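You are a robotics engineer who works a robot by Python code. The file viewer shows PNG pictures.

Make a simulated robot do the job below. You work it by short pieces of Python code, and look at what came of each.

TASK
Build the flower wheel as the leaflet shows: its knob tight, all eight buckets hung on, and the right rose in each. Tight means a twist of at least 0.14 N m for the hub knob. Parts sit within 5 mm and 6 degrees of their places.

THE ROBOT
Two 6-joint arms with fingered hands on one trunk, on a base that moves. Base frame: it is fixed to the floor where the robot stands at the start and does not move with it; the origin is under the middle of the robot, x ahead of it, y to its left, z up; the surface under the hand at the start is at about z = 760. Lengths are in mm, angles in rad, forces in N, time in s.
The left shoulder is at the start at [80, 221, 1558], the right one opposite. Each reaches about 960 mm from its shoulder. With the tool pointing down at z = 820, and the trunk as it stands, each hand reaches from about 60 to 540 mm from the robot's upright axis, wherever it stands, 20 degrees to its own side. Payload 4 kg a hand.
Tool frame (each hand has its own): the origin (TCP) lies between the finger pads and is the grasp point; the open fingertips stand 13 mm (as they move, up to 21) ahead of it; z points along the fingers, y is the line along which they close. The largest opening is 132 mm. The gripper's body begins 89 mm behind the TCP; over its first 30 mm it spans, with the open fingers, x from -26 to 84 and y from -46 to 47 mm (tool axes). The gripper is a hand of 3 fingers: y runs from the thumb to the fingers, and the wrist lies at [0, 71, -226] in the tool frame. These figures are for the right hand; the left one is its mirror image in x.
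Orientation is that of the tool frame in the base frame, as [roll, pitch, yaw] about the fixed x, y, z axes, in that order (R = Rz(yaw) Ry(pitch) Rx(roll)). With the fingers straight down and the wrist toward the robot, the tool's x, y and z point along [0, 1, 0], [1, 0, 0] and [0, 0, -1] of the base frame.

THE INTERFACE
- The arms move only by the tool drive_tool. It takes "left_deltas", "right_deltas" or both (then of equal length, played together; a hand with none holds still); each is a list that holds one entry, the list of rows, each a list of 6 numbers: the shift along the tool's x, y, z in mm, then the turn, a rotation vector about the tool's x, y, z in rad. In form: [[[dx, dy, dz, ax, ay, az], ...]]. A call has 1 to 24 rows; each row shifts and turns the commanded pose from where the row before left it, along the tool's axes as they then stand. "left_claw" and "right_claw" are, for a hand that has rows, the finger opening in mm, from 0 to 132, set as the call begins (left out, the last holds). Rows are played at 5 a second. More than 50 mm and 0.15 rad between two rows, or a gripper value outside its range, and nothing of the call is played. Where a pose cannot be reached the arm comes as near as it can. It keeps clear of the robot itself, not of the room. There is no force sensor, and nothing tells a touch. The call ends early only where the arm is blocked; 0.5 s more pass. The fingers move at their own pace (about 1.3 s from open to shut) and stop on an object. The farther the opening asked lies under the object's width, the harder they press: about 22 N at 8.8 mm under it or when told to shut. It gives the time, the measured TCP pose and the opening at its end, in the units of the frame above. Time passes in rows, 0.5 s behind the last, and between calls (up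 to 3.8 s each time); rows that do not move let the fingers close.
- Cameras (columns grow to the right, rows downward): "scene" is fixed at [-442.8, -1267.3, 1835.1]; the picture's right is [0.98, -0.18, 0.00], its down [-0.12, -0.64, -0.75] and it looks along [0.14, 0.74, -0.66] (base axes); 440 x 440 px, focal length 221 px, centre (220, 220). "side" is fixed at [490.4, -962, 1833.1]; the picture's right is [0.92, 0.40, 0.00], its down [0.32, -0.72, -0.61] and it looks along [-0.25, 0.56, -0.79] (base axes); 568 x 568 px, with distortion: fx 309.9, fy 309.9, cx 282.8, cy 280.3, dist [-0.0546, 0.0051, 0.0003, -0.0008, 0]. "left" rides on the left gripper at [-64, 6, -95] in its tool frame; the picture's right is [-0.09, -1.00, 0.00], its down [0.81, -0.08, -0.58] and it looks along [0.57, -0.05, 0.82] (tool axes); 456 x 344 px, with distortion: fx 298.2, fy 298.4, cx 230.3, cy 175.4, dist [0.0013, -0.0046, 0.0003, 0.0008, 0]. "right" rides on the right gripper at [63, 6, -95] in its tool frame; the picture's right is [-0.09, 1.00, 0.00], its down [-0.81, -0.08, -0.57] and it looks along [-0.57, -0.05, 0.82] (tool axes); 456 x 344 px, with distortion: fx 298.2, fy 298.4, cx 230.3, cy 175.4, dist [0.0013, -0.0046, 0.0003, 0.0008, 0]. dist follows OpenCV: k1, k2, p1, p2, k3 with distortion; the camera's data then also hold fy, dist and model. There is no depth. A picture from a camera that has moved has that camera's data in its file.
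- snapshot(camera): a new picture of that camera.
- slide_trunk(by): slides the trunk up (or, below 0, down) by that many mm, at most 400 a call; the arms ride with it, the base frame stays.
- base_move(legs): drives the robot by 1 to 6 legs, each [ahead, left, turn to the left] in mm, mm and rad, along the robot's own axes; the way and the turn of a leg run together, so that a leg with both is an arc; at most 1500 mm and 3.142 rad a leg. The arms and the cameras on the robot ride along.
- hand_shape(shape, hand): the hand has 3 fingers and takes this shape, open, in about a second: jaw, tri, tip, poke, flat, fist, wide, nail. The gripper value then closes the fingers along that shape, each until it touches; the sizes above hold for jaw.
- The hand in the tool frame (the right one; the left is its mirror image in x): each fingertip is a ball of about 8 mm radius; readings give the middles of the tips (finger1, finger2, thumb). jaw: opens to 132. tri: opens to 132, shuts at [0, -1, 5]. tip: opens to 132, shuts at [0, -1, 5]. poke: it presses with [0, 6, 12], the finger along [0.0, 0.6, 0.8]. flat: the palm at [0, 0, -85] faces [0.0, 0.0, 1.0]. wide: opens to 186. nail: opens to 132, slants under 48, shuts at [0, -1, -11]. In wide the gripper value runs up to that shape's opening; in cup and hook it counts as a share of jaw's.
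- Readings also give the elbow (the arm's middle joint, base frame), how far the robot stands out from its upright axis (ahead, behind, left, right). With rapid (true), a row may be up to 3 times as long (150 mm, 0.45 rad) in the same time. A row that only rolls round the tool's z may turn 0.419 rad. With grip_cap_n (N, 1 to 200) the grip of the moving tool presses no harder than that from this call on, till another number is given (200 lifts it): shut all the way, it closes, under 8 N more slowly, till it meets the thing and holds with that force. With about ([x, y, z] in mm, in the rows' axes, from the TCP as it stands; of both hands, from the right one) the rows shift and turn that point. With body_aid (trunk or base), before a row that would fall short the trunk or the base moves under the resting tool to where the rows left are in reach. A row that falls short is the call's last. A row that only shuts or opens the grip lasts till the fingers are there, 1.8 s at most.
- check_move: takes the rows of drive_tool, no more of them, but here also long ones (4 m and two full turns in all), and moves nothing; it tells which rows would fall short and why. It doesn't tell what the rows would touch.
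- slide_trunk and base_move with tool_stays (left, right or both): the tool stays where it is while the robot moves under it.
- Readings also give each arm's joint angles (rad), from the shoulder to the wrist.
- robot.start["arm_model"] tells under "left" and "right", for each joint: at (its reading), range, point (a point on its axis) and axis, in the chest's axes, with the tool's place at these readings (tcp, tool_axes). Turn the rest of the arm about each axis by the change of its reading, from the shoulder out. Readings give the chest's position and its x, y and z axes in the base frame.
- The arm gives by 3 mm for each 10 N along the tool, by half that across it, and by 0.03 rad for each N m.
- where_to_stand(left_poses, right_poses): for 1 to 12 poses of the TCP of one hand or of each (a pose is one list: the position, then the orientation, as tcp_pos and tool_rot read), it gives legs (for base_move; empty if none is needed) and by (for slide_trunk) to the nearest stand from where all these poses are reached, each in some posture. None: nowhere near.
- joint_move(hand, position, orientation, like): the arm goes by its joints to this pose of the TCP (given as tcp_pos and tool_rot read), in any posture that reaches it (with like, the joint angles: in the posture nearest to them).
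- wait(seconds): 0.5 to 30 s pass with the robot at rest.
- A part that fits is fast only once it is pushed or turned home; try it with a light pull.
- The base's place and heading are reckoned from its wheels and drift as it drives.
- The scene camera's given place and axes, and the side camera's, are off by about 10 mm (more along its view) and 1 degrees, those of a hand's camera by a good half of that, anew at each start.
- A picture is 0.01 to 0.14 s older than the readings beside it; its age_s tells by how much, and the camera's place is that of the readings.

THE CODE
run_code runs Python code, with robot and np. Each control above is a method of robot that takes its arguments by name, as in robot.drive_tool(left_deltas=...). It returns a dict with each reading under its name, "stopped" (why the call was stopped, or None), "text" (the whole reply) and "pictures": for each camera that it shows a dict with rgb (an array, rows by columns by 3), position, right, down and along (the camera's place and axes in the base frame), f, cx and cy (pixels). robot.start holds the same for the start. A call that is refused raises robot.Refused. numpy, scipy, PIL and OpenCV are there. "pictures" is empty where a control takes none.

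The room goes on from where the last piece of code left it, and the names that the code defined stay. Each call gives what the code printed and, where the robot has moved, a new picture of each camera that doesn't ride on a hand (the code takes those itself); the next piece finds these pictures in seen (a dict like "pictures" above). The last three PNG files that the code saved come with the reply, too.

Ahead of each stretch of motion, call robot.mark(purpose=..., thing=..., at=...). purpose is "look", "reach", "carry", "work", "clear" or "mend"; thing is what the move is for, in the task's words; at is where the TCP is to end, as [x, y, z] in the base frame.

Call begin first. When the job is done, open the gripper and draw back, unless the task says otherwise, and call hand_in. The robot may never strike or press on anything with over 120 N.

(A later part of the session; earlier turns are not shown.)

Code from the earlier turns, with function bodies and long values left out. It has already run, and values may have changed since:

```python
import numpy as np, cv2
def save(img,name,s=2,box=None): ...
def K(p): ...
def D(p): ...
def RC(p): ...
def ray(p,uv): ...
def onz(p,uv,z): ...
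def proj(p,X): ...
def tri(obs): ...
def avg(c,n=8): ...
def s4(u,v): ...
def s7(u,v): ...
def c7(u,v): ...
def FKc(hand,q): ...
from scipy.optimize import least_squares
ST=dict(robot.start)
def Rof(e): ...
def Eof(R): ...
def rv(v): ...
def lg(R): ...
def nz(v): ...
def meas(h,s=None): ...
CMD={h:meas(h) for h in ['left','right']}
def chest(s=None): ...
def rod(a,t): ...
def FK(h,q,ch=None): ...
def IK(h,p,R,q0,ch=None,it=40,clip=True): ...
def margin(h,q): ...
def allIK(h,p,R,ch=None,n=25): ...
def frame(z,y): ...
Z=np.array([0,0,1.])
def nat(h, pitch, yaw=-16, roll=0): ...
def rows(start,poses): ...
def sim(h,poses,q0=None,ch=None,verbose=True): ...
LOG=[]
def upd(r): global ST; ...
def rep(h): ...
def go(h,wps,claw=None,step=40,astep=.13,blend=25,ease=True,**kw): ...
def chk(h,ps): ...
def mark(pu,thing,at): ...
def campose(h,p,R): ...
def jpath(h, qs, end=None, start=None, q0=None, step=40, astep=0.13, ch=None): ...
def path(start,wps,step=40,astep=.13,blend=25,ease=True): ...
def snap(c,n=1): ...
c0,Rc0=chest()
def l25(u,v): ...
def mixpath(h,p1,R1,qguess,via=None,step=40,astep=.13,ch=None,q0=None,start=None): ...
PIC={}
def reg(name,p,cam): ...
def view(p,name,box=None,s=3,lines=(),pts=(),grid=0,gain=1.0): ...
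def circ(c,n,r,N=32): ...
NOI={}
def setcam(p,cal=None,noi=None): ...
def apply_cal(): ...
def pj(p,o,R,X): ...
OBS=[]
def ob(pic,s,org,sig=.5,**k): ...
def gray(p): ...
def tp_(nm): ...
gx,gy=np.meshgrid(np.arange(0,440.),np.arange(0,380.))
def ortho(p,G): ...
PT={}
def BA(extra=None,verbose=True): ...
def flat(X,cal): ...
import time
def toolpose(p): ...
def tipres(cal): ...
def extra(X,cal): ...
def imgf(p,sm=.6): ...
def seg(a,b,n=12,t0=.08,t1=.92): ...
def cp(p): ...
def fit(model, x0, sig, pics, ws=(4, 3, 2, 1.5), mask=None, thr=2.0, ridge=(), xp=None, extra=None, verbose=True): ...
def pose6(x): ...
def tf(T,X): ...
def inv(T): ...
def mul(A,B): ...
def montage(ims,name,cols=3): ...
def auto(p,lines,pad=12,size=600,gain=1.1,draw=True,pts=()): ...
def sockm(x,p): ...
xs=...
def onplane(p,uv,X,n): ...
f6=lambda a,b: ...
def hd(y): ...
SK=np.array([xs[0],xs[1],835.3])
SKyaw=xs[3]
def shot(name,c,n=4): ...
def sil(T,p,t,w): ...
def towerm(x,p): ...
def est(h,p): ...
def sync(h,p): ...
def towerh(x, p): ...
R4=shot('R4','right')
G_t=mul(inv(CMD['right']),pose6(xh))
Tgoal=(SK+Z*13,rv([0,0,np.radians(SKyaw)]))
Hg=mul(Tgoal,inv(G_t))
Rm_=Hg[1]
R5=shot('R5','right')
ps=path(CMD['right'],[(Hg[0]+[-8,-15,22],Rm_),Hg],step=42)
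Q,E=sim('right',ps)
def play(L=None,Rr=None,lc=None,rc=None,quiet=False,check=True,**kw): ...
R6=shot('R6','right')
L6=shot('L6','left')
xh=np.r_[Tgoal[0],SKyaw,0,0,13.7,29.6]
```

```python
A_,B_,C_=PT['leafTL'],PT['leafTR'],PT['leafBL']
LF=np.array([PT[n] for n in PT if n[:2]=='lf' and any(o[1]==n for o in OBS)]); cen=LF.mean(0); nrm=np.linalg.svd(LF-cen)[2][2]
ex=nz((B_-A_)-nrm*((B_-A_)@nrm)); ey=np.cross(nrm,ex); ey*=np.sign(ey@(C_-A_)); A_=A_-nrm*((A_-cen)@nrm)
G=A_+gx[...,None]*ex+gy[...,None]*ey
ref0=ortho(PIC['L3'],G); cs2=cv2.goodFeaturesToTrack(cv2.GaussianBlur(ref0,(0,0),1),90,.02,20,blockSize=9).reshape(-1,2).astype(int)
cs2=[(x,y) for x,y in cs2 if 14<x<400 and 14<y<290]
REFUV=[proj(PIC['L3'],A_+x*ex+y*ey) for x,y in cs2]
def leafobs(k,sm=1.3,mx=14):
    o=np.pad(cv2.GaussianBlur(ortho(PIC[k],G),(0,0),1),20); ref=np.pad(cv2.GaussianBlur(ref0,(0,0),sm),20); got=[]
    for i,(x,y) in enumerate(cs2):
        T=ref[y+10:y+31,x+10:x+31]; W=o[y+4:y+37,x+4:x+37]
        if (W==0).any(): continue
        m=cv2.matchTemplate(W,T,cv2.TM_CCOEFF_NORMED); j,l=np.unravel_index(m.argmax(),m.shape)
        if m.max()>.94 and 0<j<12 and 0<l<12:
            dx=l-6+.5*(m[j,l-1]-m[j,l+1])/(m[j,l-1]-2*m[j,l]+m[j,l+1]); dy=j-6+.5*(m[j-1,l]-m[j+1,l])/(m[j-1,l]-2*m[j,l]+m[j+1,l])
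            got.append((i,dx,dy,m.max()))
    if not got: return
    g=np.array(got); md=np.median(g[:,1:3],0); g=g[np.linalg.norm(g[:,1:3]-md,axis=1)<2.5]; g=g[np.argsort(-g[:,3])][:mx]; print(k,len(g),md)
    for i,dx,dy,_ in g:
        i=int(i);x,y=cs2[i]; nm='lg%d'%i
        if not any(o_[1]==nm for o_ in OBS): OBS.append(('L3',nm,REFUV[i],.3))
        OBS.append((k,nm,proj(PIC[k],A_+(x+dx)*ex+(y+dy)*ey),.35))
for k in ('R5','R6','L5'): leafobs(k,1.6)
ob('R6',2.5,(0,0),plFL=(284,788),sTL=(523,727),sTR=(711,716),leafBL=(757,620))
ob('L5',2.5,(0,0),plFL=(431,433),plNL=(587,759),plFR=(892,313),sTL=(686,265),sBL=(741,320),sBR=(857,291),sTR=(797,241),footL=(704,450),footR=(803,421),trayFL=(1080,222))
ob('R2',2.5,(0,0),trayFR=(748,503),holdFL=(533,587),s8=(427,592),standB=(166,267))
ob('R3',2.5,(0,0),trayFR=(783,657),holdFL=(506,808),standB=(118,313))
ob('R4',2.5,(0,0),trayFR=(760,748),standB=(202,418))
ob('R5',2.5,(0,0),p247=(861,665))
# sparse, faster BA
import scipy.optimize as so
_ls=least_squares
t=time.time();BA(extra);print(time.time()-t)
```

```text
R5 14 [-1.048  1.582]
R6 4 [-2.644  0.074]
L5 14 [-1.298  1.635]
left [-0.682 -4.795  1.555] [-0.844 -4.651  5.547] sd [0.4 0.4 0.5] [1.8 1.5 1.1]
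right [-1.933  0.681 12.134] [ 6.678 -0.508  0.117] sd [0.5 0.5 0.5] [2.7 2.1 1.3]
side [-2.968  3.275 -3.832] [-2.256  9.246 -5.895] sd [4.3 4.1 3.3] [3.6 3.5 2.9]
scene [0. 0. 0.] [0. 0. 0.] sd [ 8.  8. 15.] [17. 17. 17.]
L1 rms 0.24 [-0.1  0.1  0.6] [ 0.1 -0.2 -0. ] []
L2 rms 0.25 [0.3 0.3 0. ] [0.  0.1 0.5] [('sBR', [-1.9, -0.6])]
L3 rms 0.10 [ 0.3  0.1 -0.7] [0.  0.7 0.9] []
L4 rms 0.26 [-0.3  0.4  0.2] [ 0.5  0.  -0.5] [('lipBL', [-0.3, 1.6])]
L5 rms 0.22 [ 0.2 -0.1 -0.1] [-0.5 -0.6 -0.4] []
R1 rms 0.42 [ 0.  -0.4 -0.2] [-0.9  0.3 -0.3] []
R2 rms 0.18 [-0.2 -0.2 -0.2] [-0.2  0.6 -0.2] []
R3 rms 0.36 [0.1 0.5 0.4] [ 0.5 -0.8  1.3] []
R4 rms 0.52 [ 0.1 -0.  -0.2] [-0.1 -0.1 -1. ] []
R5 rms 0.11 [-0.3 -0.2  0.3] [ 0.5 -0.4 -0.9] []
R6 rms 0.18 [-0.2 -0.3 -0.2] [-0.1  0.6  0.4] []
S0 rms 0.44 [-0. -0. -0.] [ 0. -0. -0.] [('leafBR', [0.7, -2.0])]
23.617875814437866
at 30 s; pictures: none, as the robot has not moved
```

```python
xs=fit(sockm,xs,[3,3,3,2]+[.5]*9,[PIC['L1'],PIC['L2'],PIC['L5']],ws=(2,1.5,1.2),mask=lambda p,uv:(uv[:,0]>72)&(uv[:,0]<385))
def align(p,model,mask=None,ws=(3,2,1.5),sig=(.6,.6,.6,.002,.002,.002),**k):
    # correct a picture's own pose from a known still model
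    o,R=cp(p); L=model(p)
    f=lambda x,p_:[(l-o-x[:3])@rv(x[3:])+o for l in L]
    x=fit(f,np.zeros(6),sig,[p],ws=ws,mask=mask,**k); n_=NOI.get(p['name'],np.zeros(6)); NOI[p['name']]=n_+x; apply_cal(); return x
align(L6,lambda p:[l for i,l in enumerate(sockm(xs,p)) if i not in (0,12)],mask=lambda p,uv:(uv[:,0]>72)&(uv[:,0]<385))
align(R6,lambda p:[l for i,l in enumerate(sockm(xs,p)) if i in (1,2,7,12,13)],mask=lambda p,uv:(uv[:,0]>72)&(uv[:,0]<385))
def towerh(x,p):
    T=pose6(x); t,w=x[6]/2,x[7]/2; L=[]
    for a,b in sil(T,p,t,w): L.append(seg((a,b,3),(a,b,100),25)); L.append(seg((a,b,150),(a,b,205),12))
    L.append(seg((-t,w,0),(-t,-w,0),12,.12,.88))
    return [tf(T,l) for l in L]
T0=mul(toolpose(R6),G_t); print(T0[0])
xh=fit(towerh,np.r_[T0[0],SKyaw,0,0,13.7,29.6],[2,2,2,1.5,1,1,.3,.3],[R6,L6],ws=(4,3,2,1.5))
SK=np.array(xs[:3]); SKyaw=xs[3]; Ts=pose6([*SK,SKyaw,0,0]); print('foot in socket frame',tf(inv(Ts),xh[:3]))
montage([view(R6,None,(190,250,320,344),6,lines=towerh(xh,R6)+[(l,(0,0,255)) for l in sockm(xs,R6)]),view(L6,None,(260,50,370,150),6,lines=towerh(xh,L6)+[(l,(0,0,255)) for l in sockm(xs,L6)])],'a.png',2)
```

```text
fit [ 681.965   29.91   835.636  -15.54    38.585   54.303   16.672   30.174   70.166   34.409 -115.063  129.726 -129.351] 
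 sd [0.093 0.079 0.134 0.046 0.155 0.159 0.282 0.268 0.192 0.162 0.125 0.126 0.138] [('L1', 183, 0.1), ('L2', 109, 0.14), ('L5', 148, 0.17)]
fit [-0.052  0.534  0.043  0.     0.001  0.001] 
 sd [0.373 0.289 0.362 0.001 0.001 0.001] [('L6', 139, 0.16)]
fit [-0.18  -0.201 -0.009 -0.001  0.     0.   ] 
 sd [0.37  0.375 0.526 0.002 0.001 0.001] [('R6', 54, 0.13)]
[680.447  27.257 851.166]
fit [681.605  27.007 848.977 -14.188  -0.109  -0.203  13.47   29.609] 
 sd [0.157 0.143 0.305 0.624 0.054 0.172 0.227 0.176] [('R6', 74, 0.29), ('L6', 52, 0.14)]
foot in socket frame [ 0.43  -2.893 13.341]
at 30 s; pictures: a.png
```

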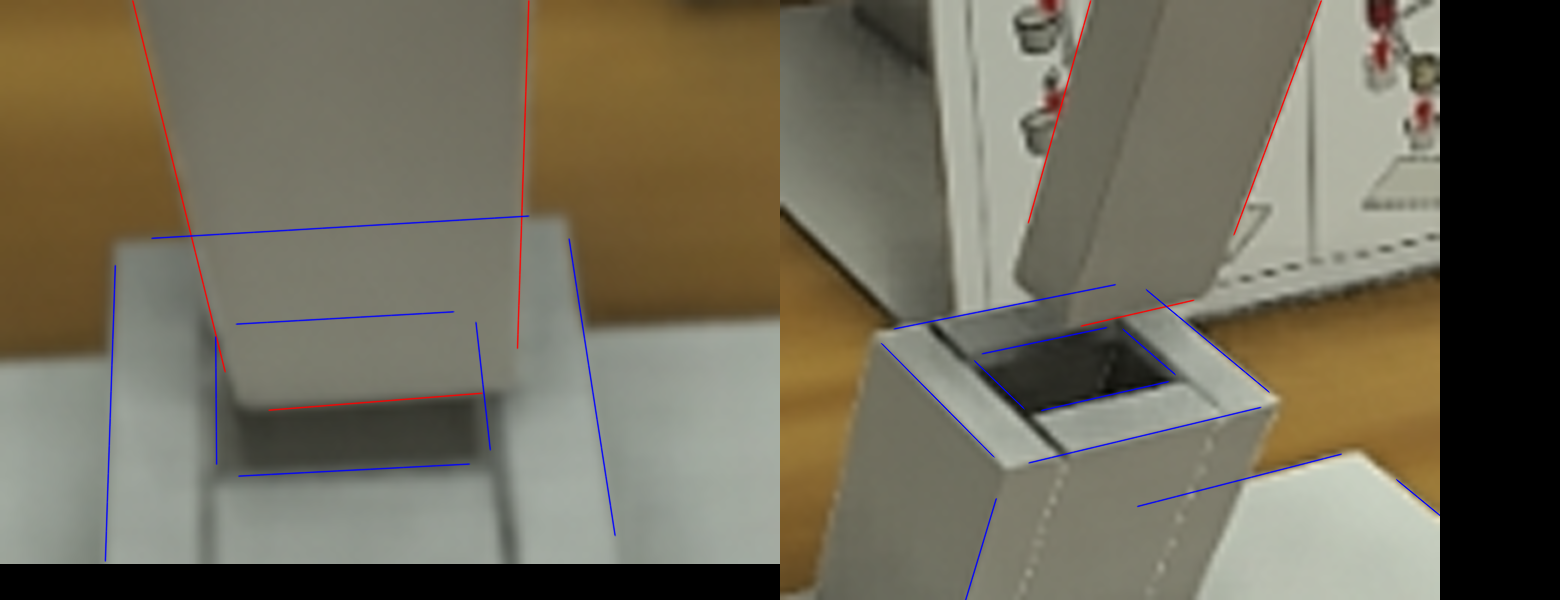

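```python
U=hd(SKyaw);V=hd(SKyaw+90)
def delta(h,Tnow,Tgoal,H=None):
    # command that takes the held thing from Tnow to Tgoal
    H=H or CMD[h]; return mul(mul(Tgoal,inv(Tnow)),H)
CMD['right']=toolpose(R6)
Tn=pose6([*xh[:3],-14.6,-.1,-.15]); H1=delta('right',Tn,(SK+Z*2.5,Ts[1]))
mark('carry','tower',H1[0])
go('right',[H1],step=5)
R7=shot('R7','right');L7=shot('L7','left')
align(L7,lambda p:[l for i,l in enumerate(sockm(xs,p)) if i not in (0,4,5,6,12)],mask=lambda p,uv:(uv[:,0]>72)&(uv[:,0]<385))
align(R7,lambda p:[l for i,l in enumerate(sockm(xs,p)) if i in (1,2,12,13)],mask=lambda p,uv:(uv[:,0]>72)&(uv[:,0]<385))
xh=fit(lambda x,p:towerh(x,p)[:4],np.r_[SK+Z*2.5,SKyaw,0,0,13.6,29.6],[2,2,.01,.5,1,1,.1,.1],[R7,L7],ws=(3,2,1.5)); print('foot in socket frame',tf(inv(Ts),xh[:3]))
montage([view(R7,None,(190,250,320,344),6),view(L7,None,(260,50,370,150),6)],'a.png',2)
```

```text
["right joints allow a turn about the tool's z of: [0.0, -5.76]"]
right t 31.4 pos [675.4  32.7 962.4] err [-1.326  1.182 -2.102] rot err [-0.002 -0.     0.005] gap 26.2 q [-0.6    0.148  0.     1.55  -0.632 -0.307  2.304]
R7 cam-tool minus cmd [ 0.  -0.7 -2.5] [-2.1  0.1  8.1]
L7 cam-tool minus cmd [ 0.9  0.  -0.3] [-1.9  1.1  2.8]
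fit [-0.081  0.338 -0.098  0.     0.002  0.   ] 
 sd [0.37  0.289 0.363 0.001 0.001 0.001] [('L7', 120, 0.12)]
fit [-0.147  0.246 -0.12   0.     0.001  0.001] 
 sd [0.437 0.368 0.505 0.002 0.001 0.001] [('R7', 43, 0.13)]
fit [681.521  29.512 838.136 -15.207  -0.145   0.057  13.559  29.577] 
 sd [0.202 0.128 0.01  0.442 0.046 0.151 0.096 0.086] [('R7', 60, 0.32), ('L7', 47, 0.22)]
foot in socket frame [-0.322 -0.502  2.5  ]
at 31 s; pictures: scene, side, a.png
```

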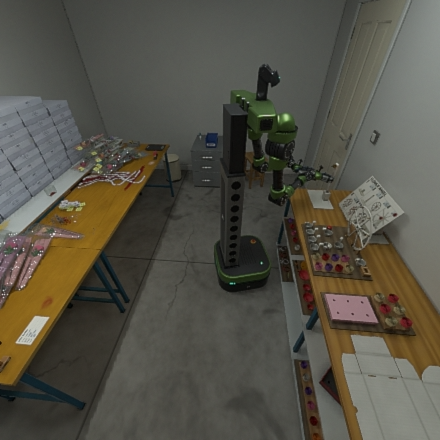

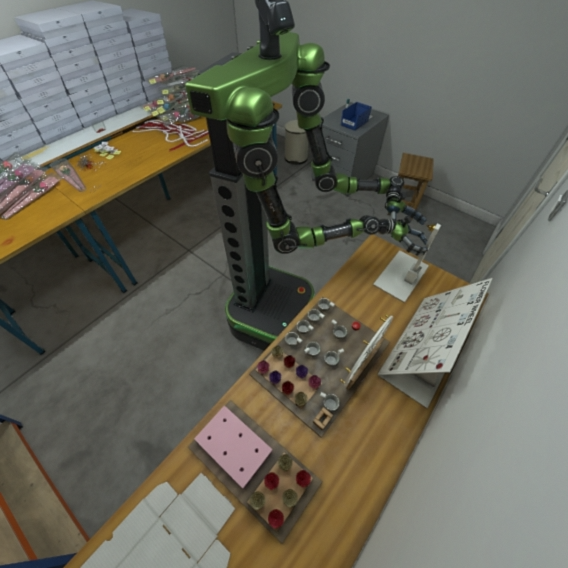

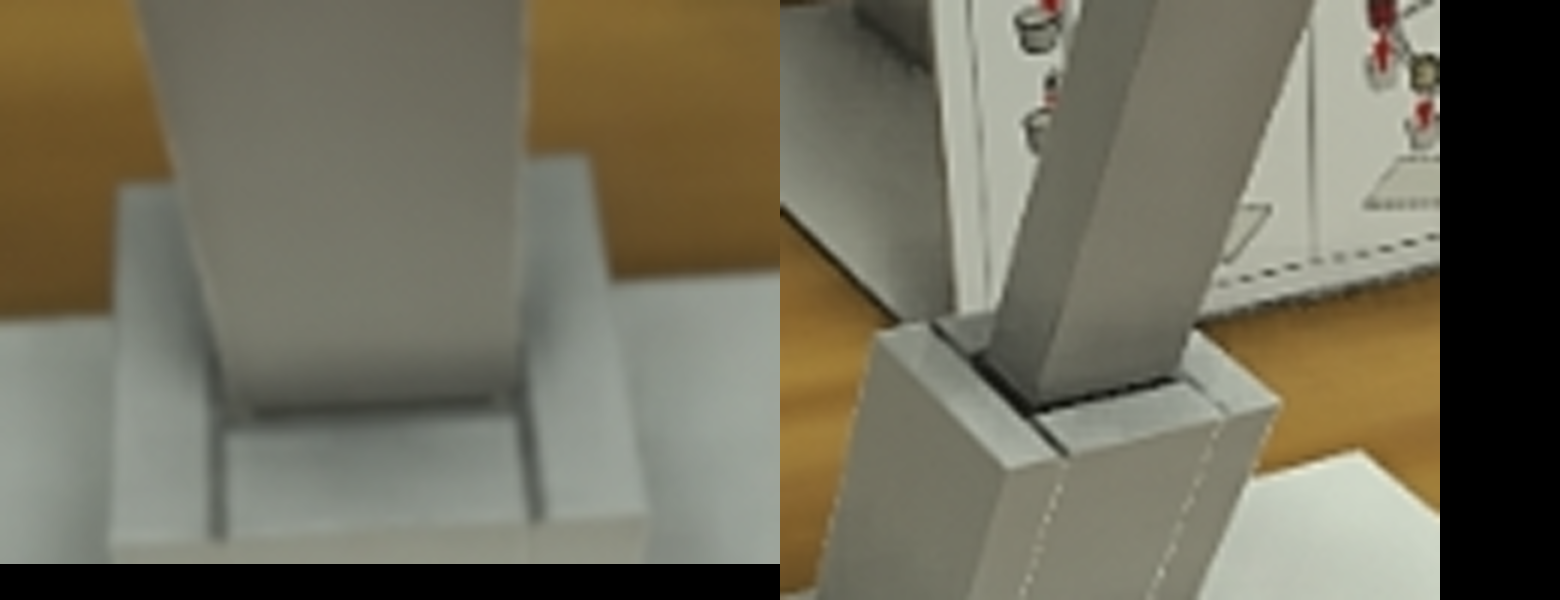

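```python
p0,R0=CMD['right']; p0=p0+U*.3+V*.4
mark('work','tower into base',p0-Z*68)
go('right',[(p0-Z*25,R0)],step=6)
print(ST['right_fingertips'])
R8=shot('R8','right');L8=shot('L8','left')
view(R8,'a.png',s=2,lines=sockm(xs,R8)); view(L8,'b.png',(160,0,400,310),s=3,lines=sockm(xs,L8))
```

```text
["right joints allow a turn about the tool's z of: [0.0, 0.0]"]
right t 33.2 pos [676.9  33.2 937.7] err [-0.222  1.377 -1.802] rot err [-0.002 -0.     0.005] gap 26.2 q [-0.602  0.152  0.     1.471 -0.806 -0.25   2.487]
[[12.4, 19.9, 4.9], [-12.1, 20.5, 5.8], [-0.1, -21.1, 3.1]]
R8 cam-tool minus cmd [-0.1  0.8 -3.1] [-1.2  0.6  8.5]
L8 cam-tool minus cmd [ 0.8  0.  -0.3] [-1.9  1.1  2.8]
at 33 s; pictures: scene, side, a.png, b.png
```

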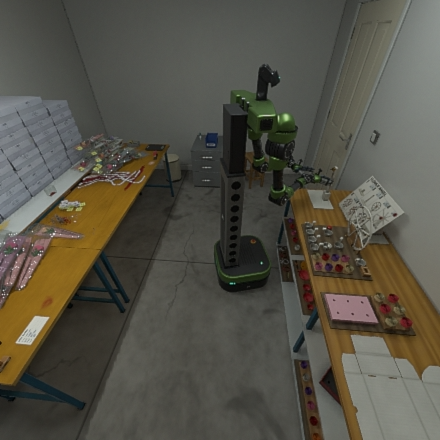

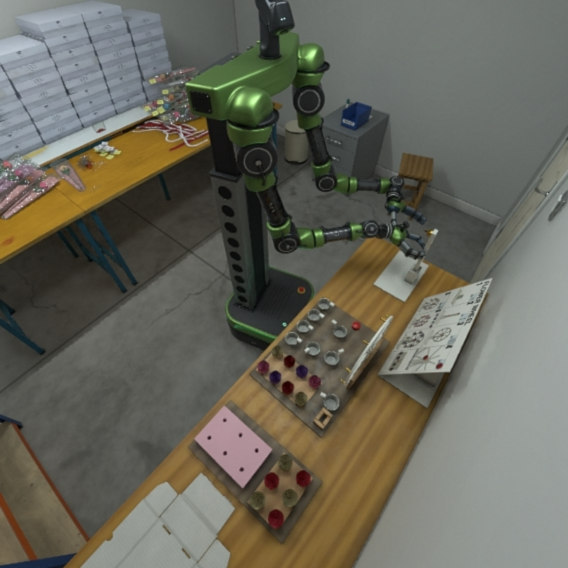

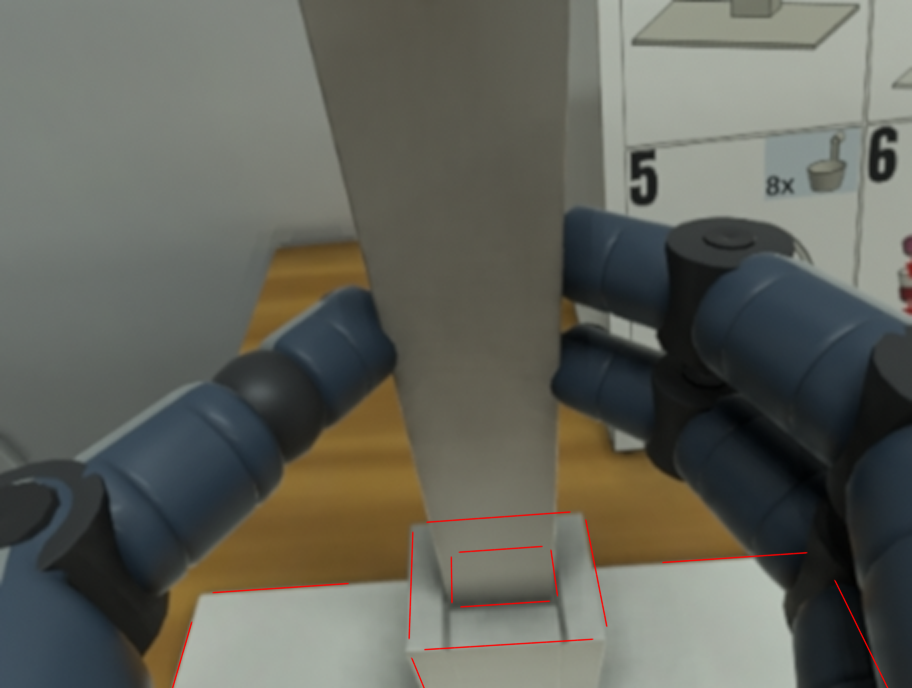

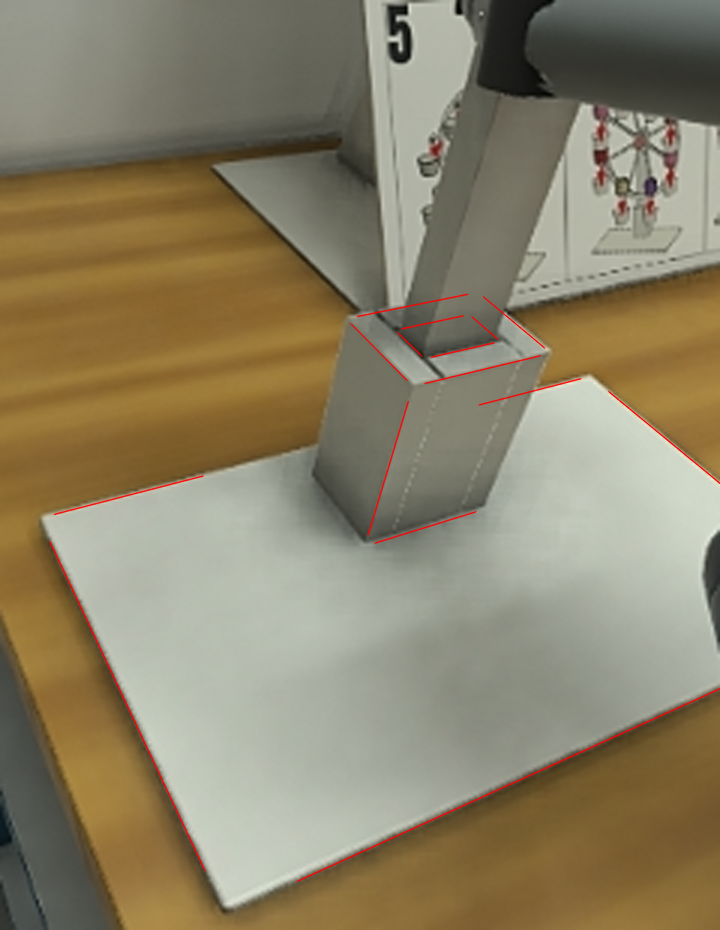

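```python
p0,R0=CMD['right']
Q,E=sim('right',[(p0-Z*d,R0) for d in range(5,60,5)]); print(Q[:,4:].T)
for d in (10,20,30):
    go('right',[(p0-Z*d,R0)],step=5,ease=False)
    e=meas('right')[0][2]-CMD['right'][0][2]
    if e>0: break
R9=shot('R9','right'); print(ST['right_fingertips'])
view(R9,'a.png',s=2,lines=sockm(xs,R9))
```

```text
right n 11 maxerr 0.2058 minmargin 0.00 maxstep 0.09 qend [-0.599  0.184  0.     1.274 -1.501 -0.185  3.002]
[[-0.833 -0.879 -0.929 -0.984 -1.043 -1.108 -1.177 -1.252 -1.331 -1.414 -1.501]
 [-0.245 -0.235 -0.226 -0.217 -0.209 -0.202 -0.195 -0.19  -0.186 -0.184 -0.185]
 [ 2.516  2.564  2.615  2.671  2.732  2.798  2.869  2.945  3.002  3.002  3.002]]
["right joints allow a turn about the tool's z of: [0.0, 0.0]"]
right t 34.1 pos [675.6  33.1 926.2] err [-1.522  1.277 -3.302] rot err [-0.002 -0.     0.005] gap 26.2 q [-0.602  0.154  0.     1.44  -0.899 -0.232  2.581]
["right joints allow a turn about the tool's z of: [0.0, 0.0]"]
right t 34.9 pos [676.9  33.3 915.3] err [-0.222  1.477 -4.202] rot err [-0.002 -0.     0.005] gap 26.2 q [-0.602  0.155  0.     1.405 -1.016 -0.213  2.702]
["right joints allow a turn about the tool's z of: [0.0, 0.0]"]
right t 35.8 pos [676.1  34.  904.9] err [-1.022  2.177 -4.602] rot err [-0.002 -0.     0.005] gap 26.2 q [-0.602  0.162  0.     1.368 -1.148 -0.199  2.836]
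R9 cam-tool minus cmd [ 0.6  2.2 -5. ] [-2.5  0.4  9.1]
[[12.4, 19.9, 4.9], [-12.1, 20.5, 5.8], [-0.1, -21.1, 3.1]]
at 36 s; pictures: scene, side, a.png
```

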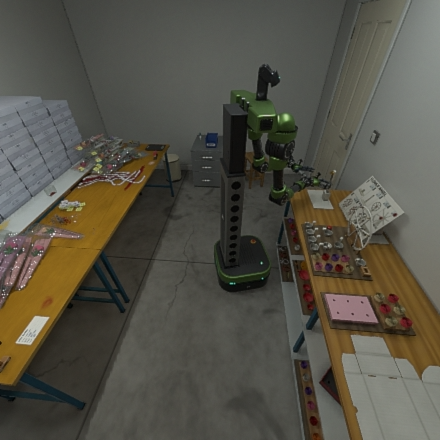

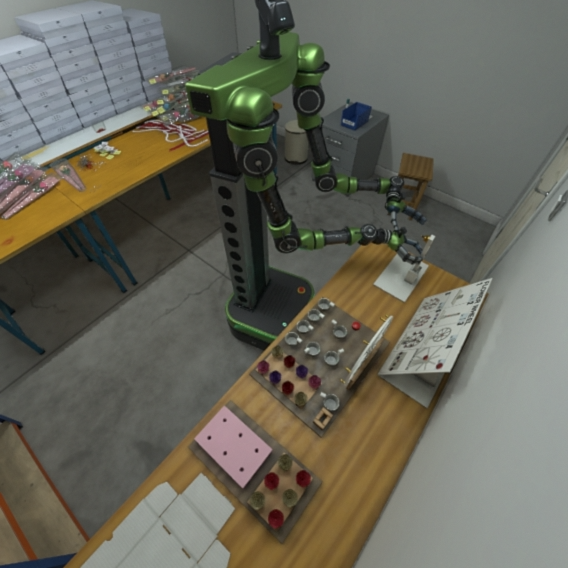

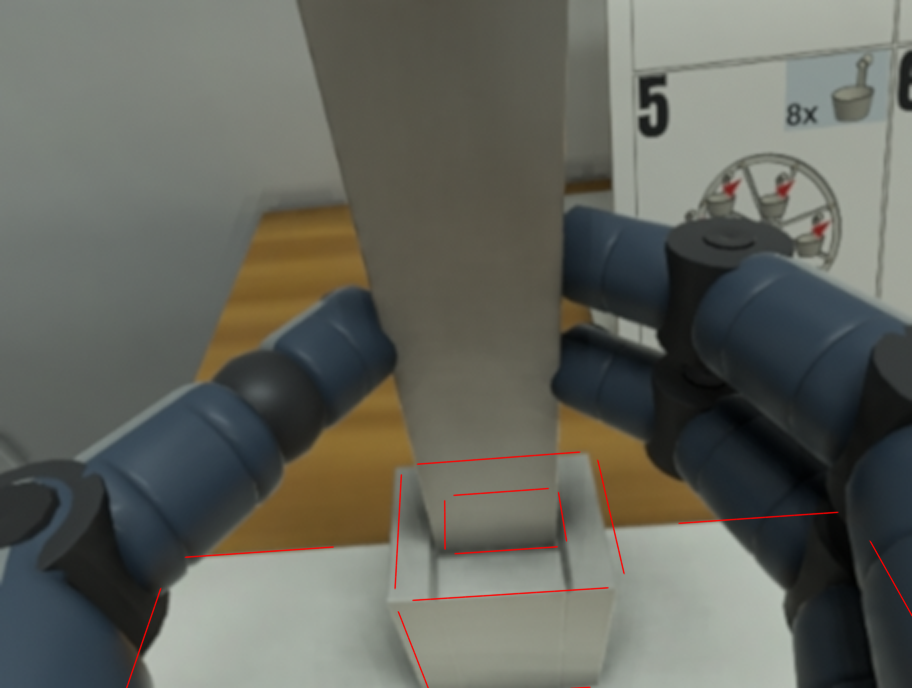

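```python
p0,R0=CMD['right']
go('right',[(p0-Z*8-V*1.0,R0)],step=4,ease=False)
R10=shot('R10','right');L9=shot('L9','left'); print(ST['right_fingertips'])
view(R10,'a.png',s=2,lines=sockm(xs,R10)); view(L9,'b.png',(160,0,400,310),s=3,lines=sockm(xs,L9))
xs2=fit(sockm,xs,[3,3,.5,2]+[.01]*9,[L9],ws=(4,2,1.5,1.2),mask=lambda p,uv:(uv[:,0]>72)&(uv[:,0]<385)&(uv[:,1]>125))
```

```text
["right joints allow a turn about the tool's z of: [0.0, 0.0]"]
right t 37.0 pos [676.2  33.2 898.9] err [-0.654  2.341 -2.602] rot err [ 0.004 -0.     0.001] gap 26.2 q [-0.602  0.164  0.     1.346 -1.255 -0.197  2.948]
R10 cam-tool minus cmd [-0.3  1.  -2. ] [ 1.  -1.7  0.7]
L9 cam-tool minus cmd [ 0.9  0.1 -0.3] [-2.1  1.1  2.8]
[[12.4, 19.9, 4.9], [-12.1, 20.5, 5.8], [-0.1, -21.1, 3.1]]
fit [ 682.434   29.463  836.012  -15.553   38.585   54.303   16.672   30.174   70.166   34.409 -115.063  129.726 -129.351] 
 sd [0.157 0.177 0.249 0.095 0.01  0.01  0.01  0.01  0.01  0.01  0.01  0.01  0.01 ] [('L9', 90, 0.12)]
at 37 s; pictures: scene, side, a.png, b.png
```

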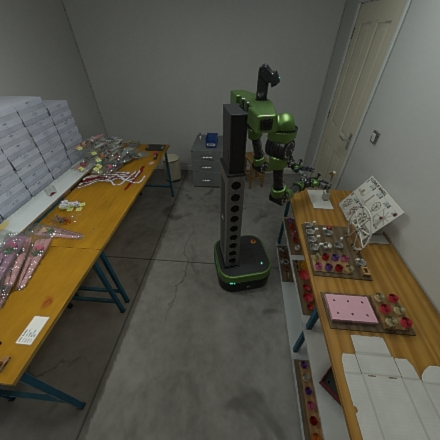

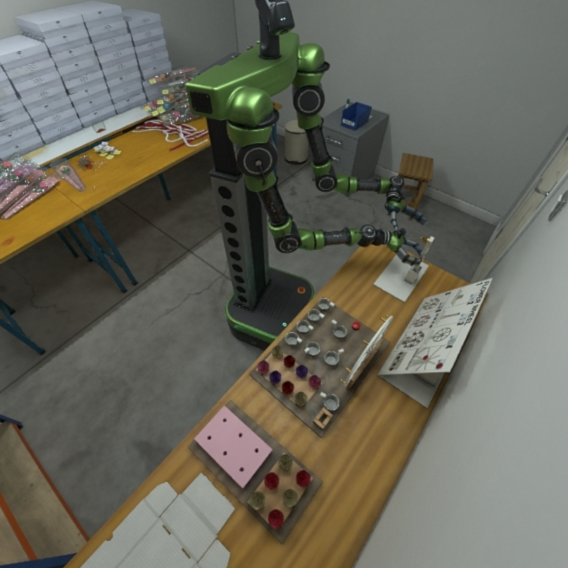

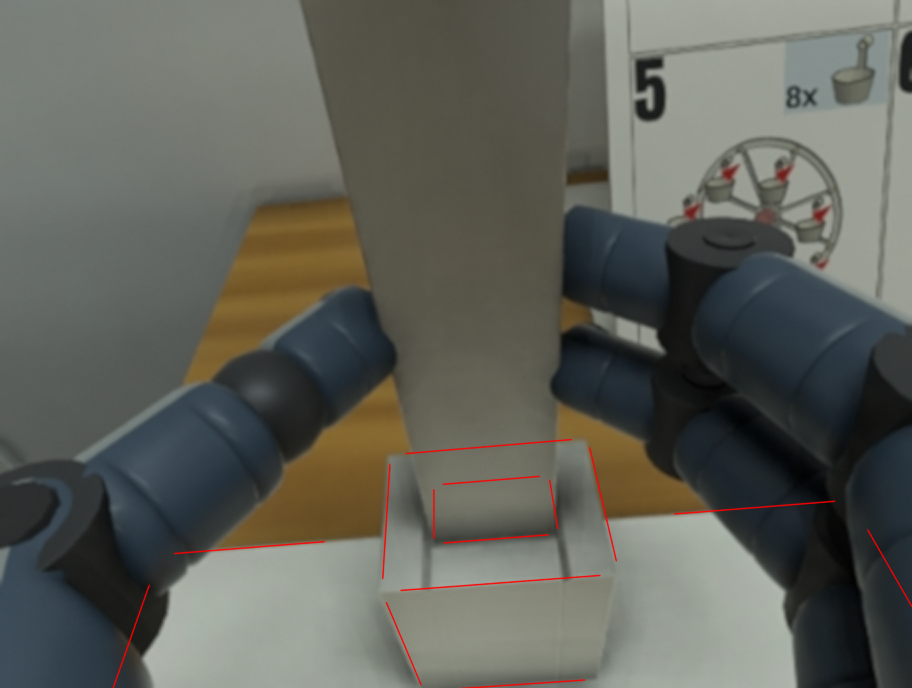

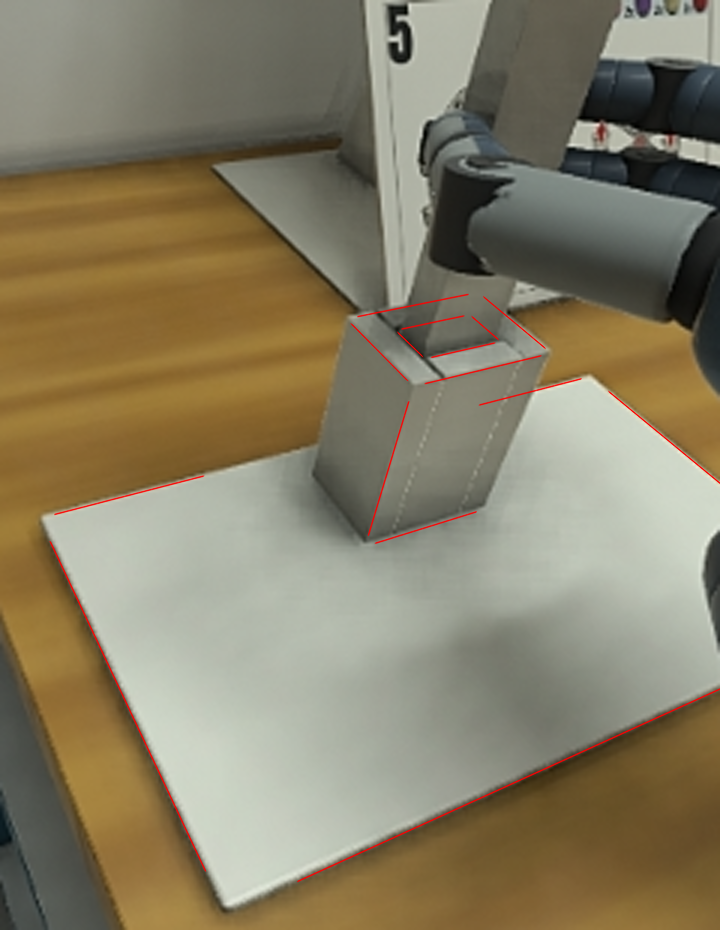

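```python
mark('work','tower into base',CMD['right'][0]-Z*8)
r=upd(robot.slide_trunk(by=-8))
for h in CMD: CMD[h]=(CMD[h][0]-Z*8,CMD[h][1]); rep(h)
print(ST['chest position'],ST['trunk travel left (down, up)'])
R11=shot('R11','right');L10=shot('L10','left'); print(ST['right_fingertips'])
view(R11,'a.png',s=2,lines=sockm(xs,R11))
S2=shot('S2','side',8); C2=shot('C2','scene',8)
print(proj(S2,SK+Z*(1009-835.6)))
montage([view(S2,None,(395,210,460,300),8,pts=[np.r_[SK[:2],1009.],np.r_[SK[:2],1019.]]),view(C2,None,(300,150,360,220),10)],'b.png',2)
```

```text
left t 37.9 pos [606.7 205.6 901.6] err [ 0.158  1.616 -0.071] rot err [-0.002  0.     0.003] gap 132.0 q [ 0.428  0.185  0.     1.361  1.422 -1.862  0.047]
right t 37.9 pos [676.2  32.6 891.7] err [-0.654  1.741 -1.802] rot err [ 0.003 -0.002  0.001] gap 26.2 q [-0.604  0.164  0.     1.351 -1.239 -0.199  2.932]
[1.8, 0.4, 1350.4] [-603.0, 237.0]
R11 cam-tool minus cmd [-1.1  1.5 -1.2] [ 2.8 -1.2  1.5]
L10 cam-tool minus cmd [0.1 0.7 0.1] [-3.8 -0.4  2.2]
[[12.4, 19.9, 4.9], [-12.1, 20.5, 5.8], [-0.1, -21.1, 3.1]]
[430.734 239.696]
at 38 s; pictures: scene, side, a.png, b.png
```

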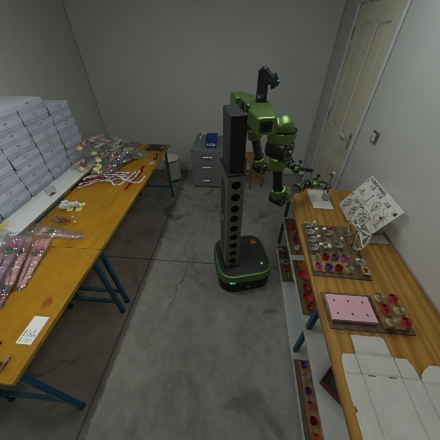

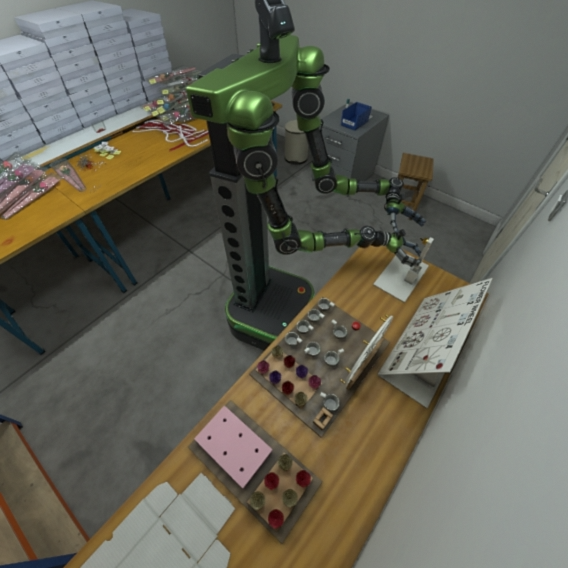

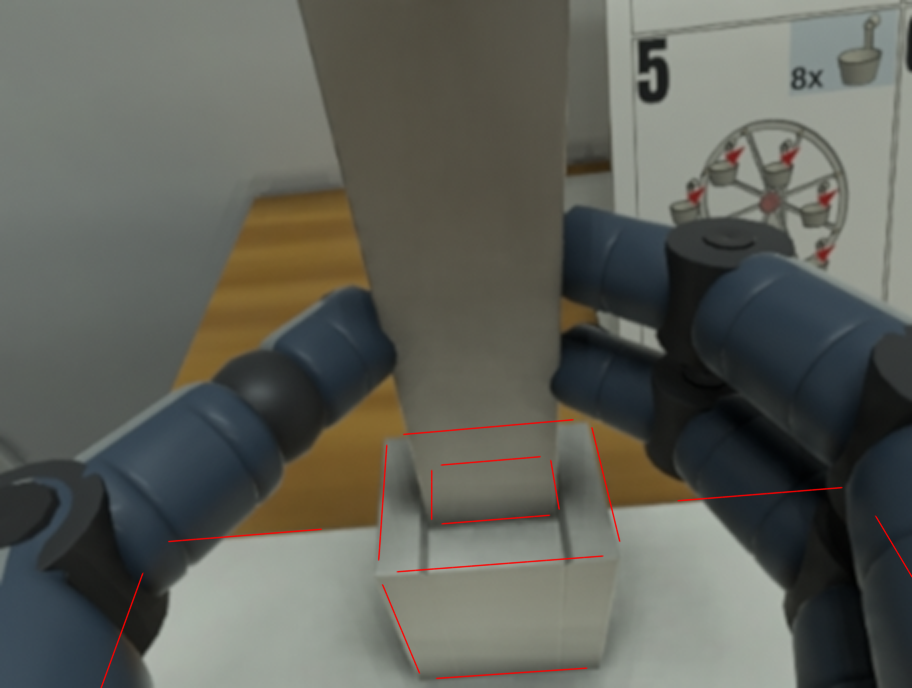

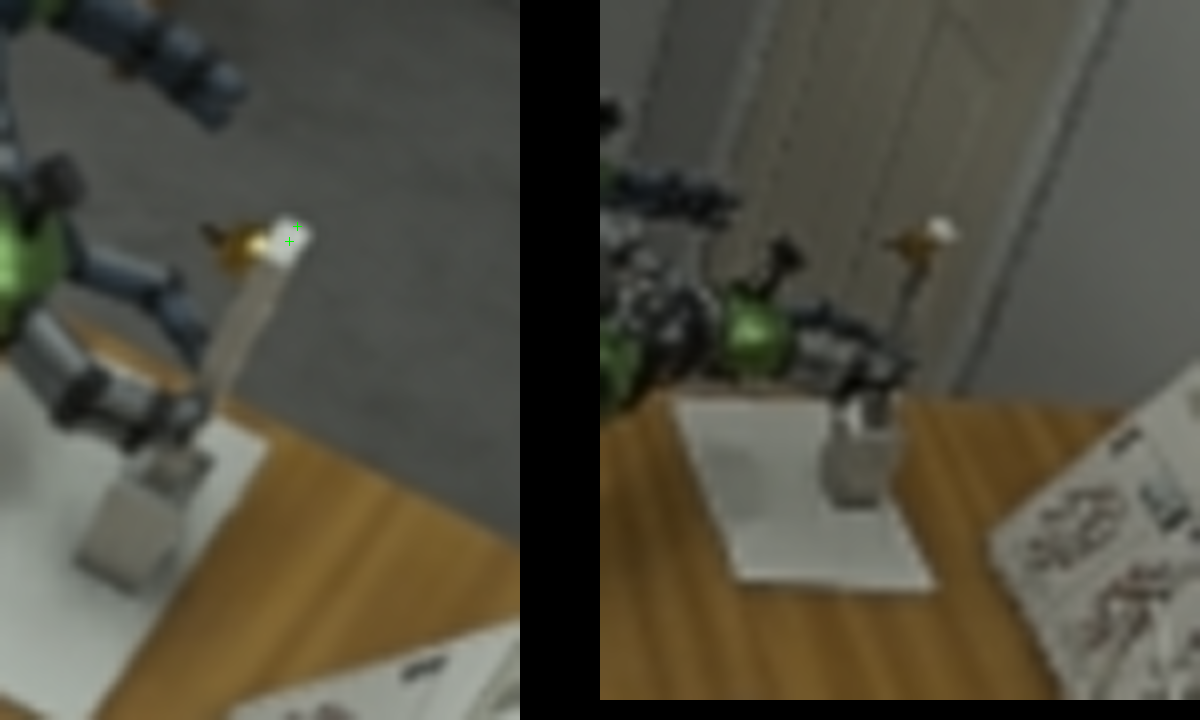

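```python
p0,R0=CMD['right']
mark('work','tower into base',p0-Z*4)
go('right',[(p0-Z*4,R0)],step=4,ease=False)
S3=shot('S3','side',8)
go('right',[(p0+Z*8,R0)],step=5,ease=False)
R12=shot('R12','right');L11=shot('L11','left');S4=shot('S4','side',8)
def tmatch(a,b,box,r=4):
    A=gray(a)[box[1]:box[3],box[0]:box[2]]; B=gray(b)[box[1]-r:box[3]+r,box[0]-r:box[2]+r]
    m=cv2.matchTemplate(B,A,cv2.TM_CCOEFF_NORMED); j,l=np.unravel_index(m.argmax(),m.shape); j=np.clip(j,1,2*r-1); l=np.clip(l,1,2*r-1)
    return np.array([l-r+.5*(m[j,l-1]-m[j,l+1])/(m[j,l-1]-2*m[j,l]+m[j,l+1]),j-r+.5*(m[j-1,l]-m[j+1,l])/(m[j-1,l]-2*m[j,l]+m[j+1,l]),m.max()])
print('top',tmatch(S2,S3,(418,233,438,247)),tmatch(S2,S4,(418,233,438,247)),'px per mm',proj(S2,np.r_[SK[:2],1010])-proj(S2,np.r_[SK[:2],1009]))
for b in ((165,160,195,190),(260,140,330,185),(225,285,255,305),(340,20,400,45),(225,40,260,75)): print(b,tmatch(L10,L11,b,8))
montage([view(L10,None,(160,0,400,310),2.5),view(L11,None,(160,0,400,310),2.5)],'a.png',2)
```

```text
["right joints allow a turn about the tool's z of: [0.0, 0.0]"]
right t 38.5 pos [676.3  32.9 891.2] err [-0.554  2.041  1.698] rot err [ 0.002 -0.007  0.   ] gap 26.2 q [-0.604  0.168  0.     1.339 -1.297 -0.197  2.985]
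["right joints allow a turn about the tool's z of: [0.0, 0.0]"]
right t 39.6 pos [677.1  33.7 897.5] err [ 0.246  2.841 -4.002] rot err [0.004 0.    0.   ] gap 25.7 q [-0.604  0.162  0.     1.372 -1.14  -0.206  2.831]
R12 cam-tool minus cmd [-0.5  1.3 -3.7] [1.2 1.8 0.8]
L11 cam-tool minus cmd [ 0.5  0.6 -0.5] [-3.7  0.2  2.8]
top [-0.042 -0.093  0.992] [ 0.831 -1.14   0.964] px per mm [ 0.099 -0.186]
(165, 160, 195, 190) [ 0.204 -0.239  0.993]
(260, 140, 330, 185) [0.184 0.02  0.992]
(225, 285, 255, 305) [0.265 0.105 0.993]
(340, 20, 400, 45) [  2.924 -10.699   0.898]
(225, 40, 260, 75) [0.535 0.148 0.971]
at 40 s; pictures: scene, side, a.png
```

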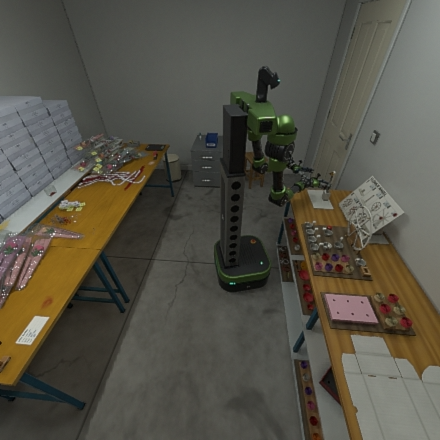

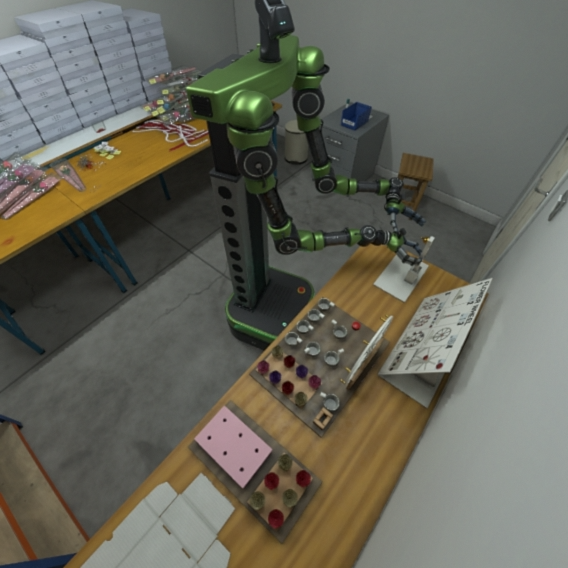

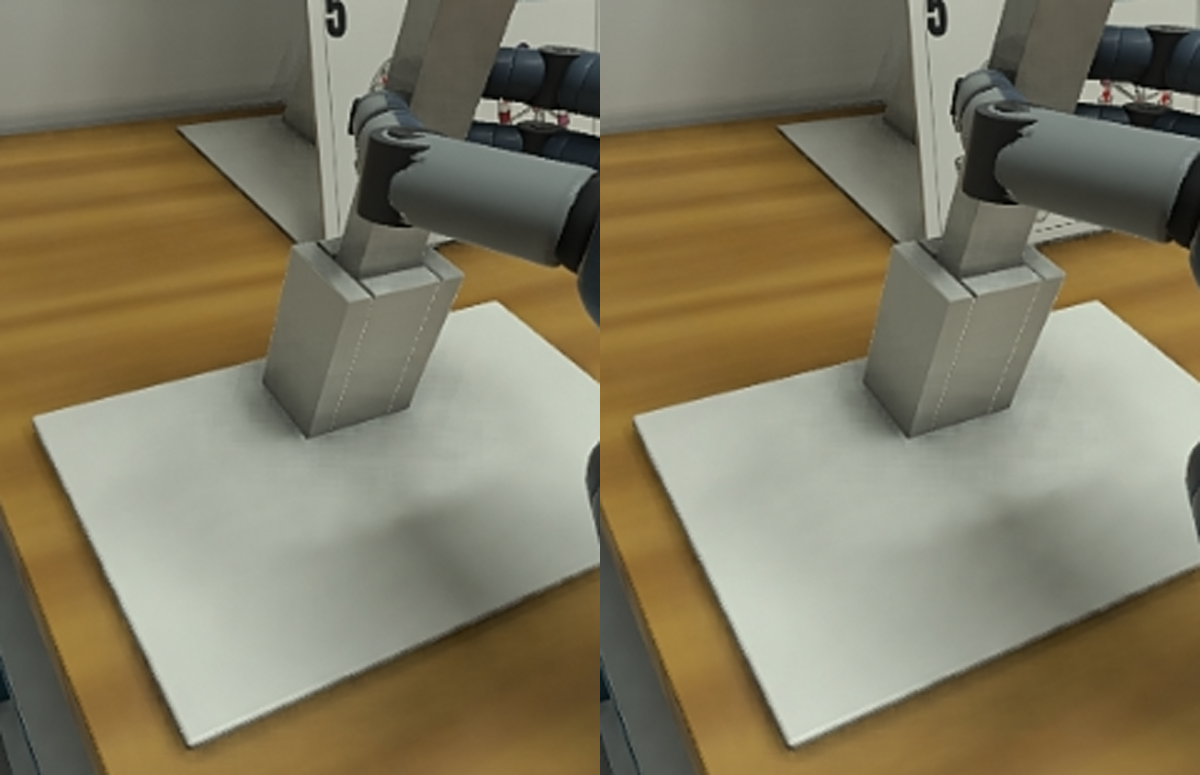

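```python
for s in LOG[-11:]:
    p,R,_,_=FK('right',s['right_joint angles'],(np.array([2,-1,1359. if s['trunk travel left (down, up)'][0]<-605 else 1351.]),Rc0)); m=meas('right',s)
    print(s['clock'],m[0],p.round(1),(lg(m[1]@R0.T)*1000).round(0),(lg(R@R0.T)*1000).round(0),s['right_finger_gap'],s['chest position'])
montage([view(PIC[k],None,(180,170,330,344),3) for k in ('R8','R9','R10','R11','R12')],'a.png',3)
```

```text
24.1 [ 496.7 -675.6  981.9] [ 493.7 -673.7  983.4] [  3. -10.  11.] [  2. -11.  13.] 26.3 [2.7, -1.5, 1359.8]
27.4 [ 533.1 -293.1  995.6] [ 529.6 -292.6  996.7] [ 2. -5. 10.] [ 1. -9. 11.] 25.9 [1.6, -0.2, 1358.3]
30.0 [676.   30.3 975.9] [672.1  29.9 977.4] [ 1. -3. 16.] [ 3. -6. 15.] 25.9 [1.9, 0.6, 1359.0]
31.4 [675.4  32.7 962.4] [672.9  31.9 964.6] [-2. -0.  5.] [ 1. -5.  6.] 26.2 [2.0, 0.8, 1358.9]
33.2 [676.9  33.2 937.7] [673.2  33.6 939. ] [-2. -0.  5.] [ 3. -4.  8.] 26.2 [2.0, 0.8, 1358.9]
34.1 [675.6  33.1 926.2] [673.2  33.3 929.4] [-2. -0.  5.] [ 1. -5.  6.] 26.2 [2.1, 0.8, 1358.9]
34.9 [676.9  33.3 915.3] [672.5  32.8 917.5] [-2. -0.  5.] [ 2. -3.  7.] 26.2 [2.0, 0.8, 1358.9]
35.8 [676.1  34.  904.9] [673.5  33.4 908.2] [-2. -0.  5.] [ 1. -4.  6.] 26.2 [2.0, 0.8, 1358.9]
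37.0 [676.2  33.2 898.9] [673.2  31.8 901.5] [ 4. -0.  1.] [ 4. -4. -0.] 26.2 [2.0, 0.9, 1358.9]
38.5 [676.3  32.9 891.2] [674.   33.2 894.4] [ 2. -7.  0.] [  2. -10.   0.] 26.2 [1.5, 0.5, 1350.1]
39.6 [677.1  33.7 897.5] [673.1  33.3 901.2] [4. 0. 0.] [ 4. -3.  2.] 25.7 [2.8, 1.3, 1350.7]
at 40 s; pictures: a.png
```

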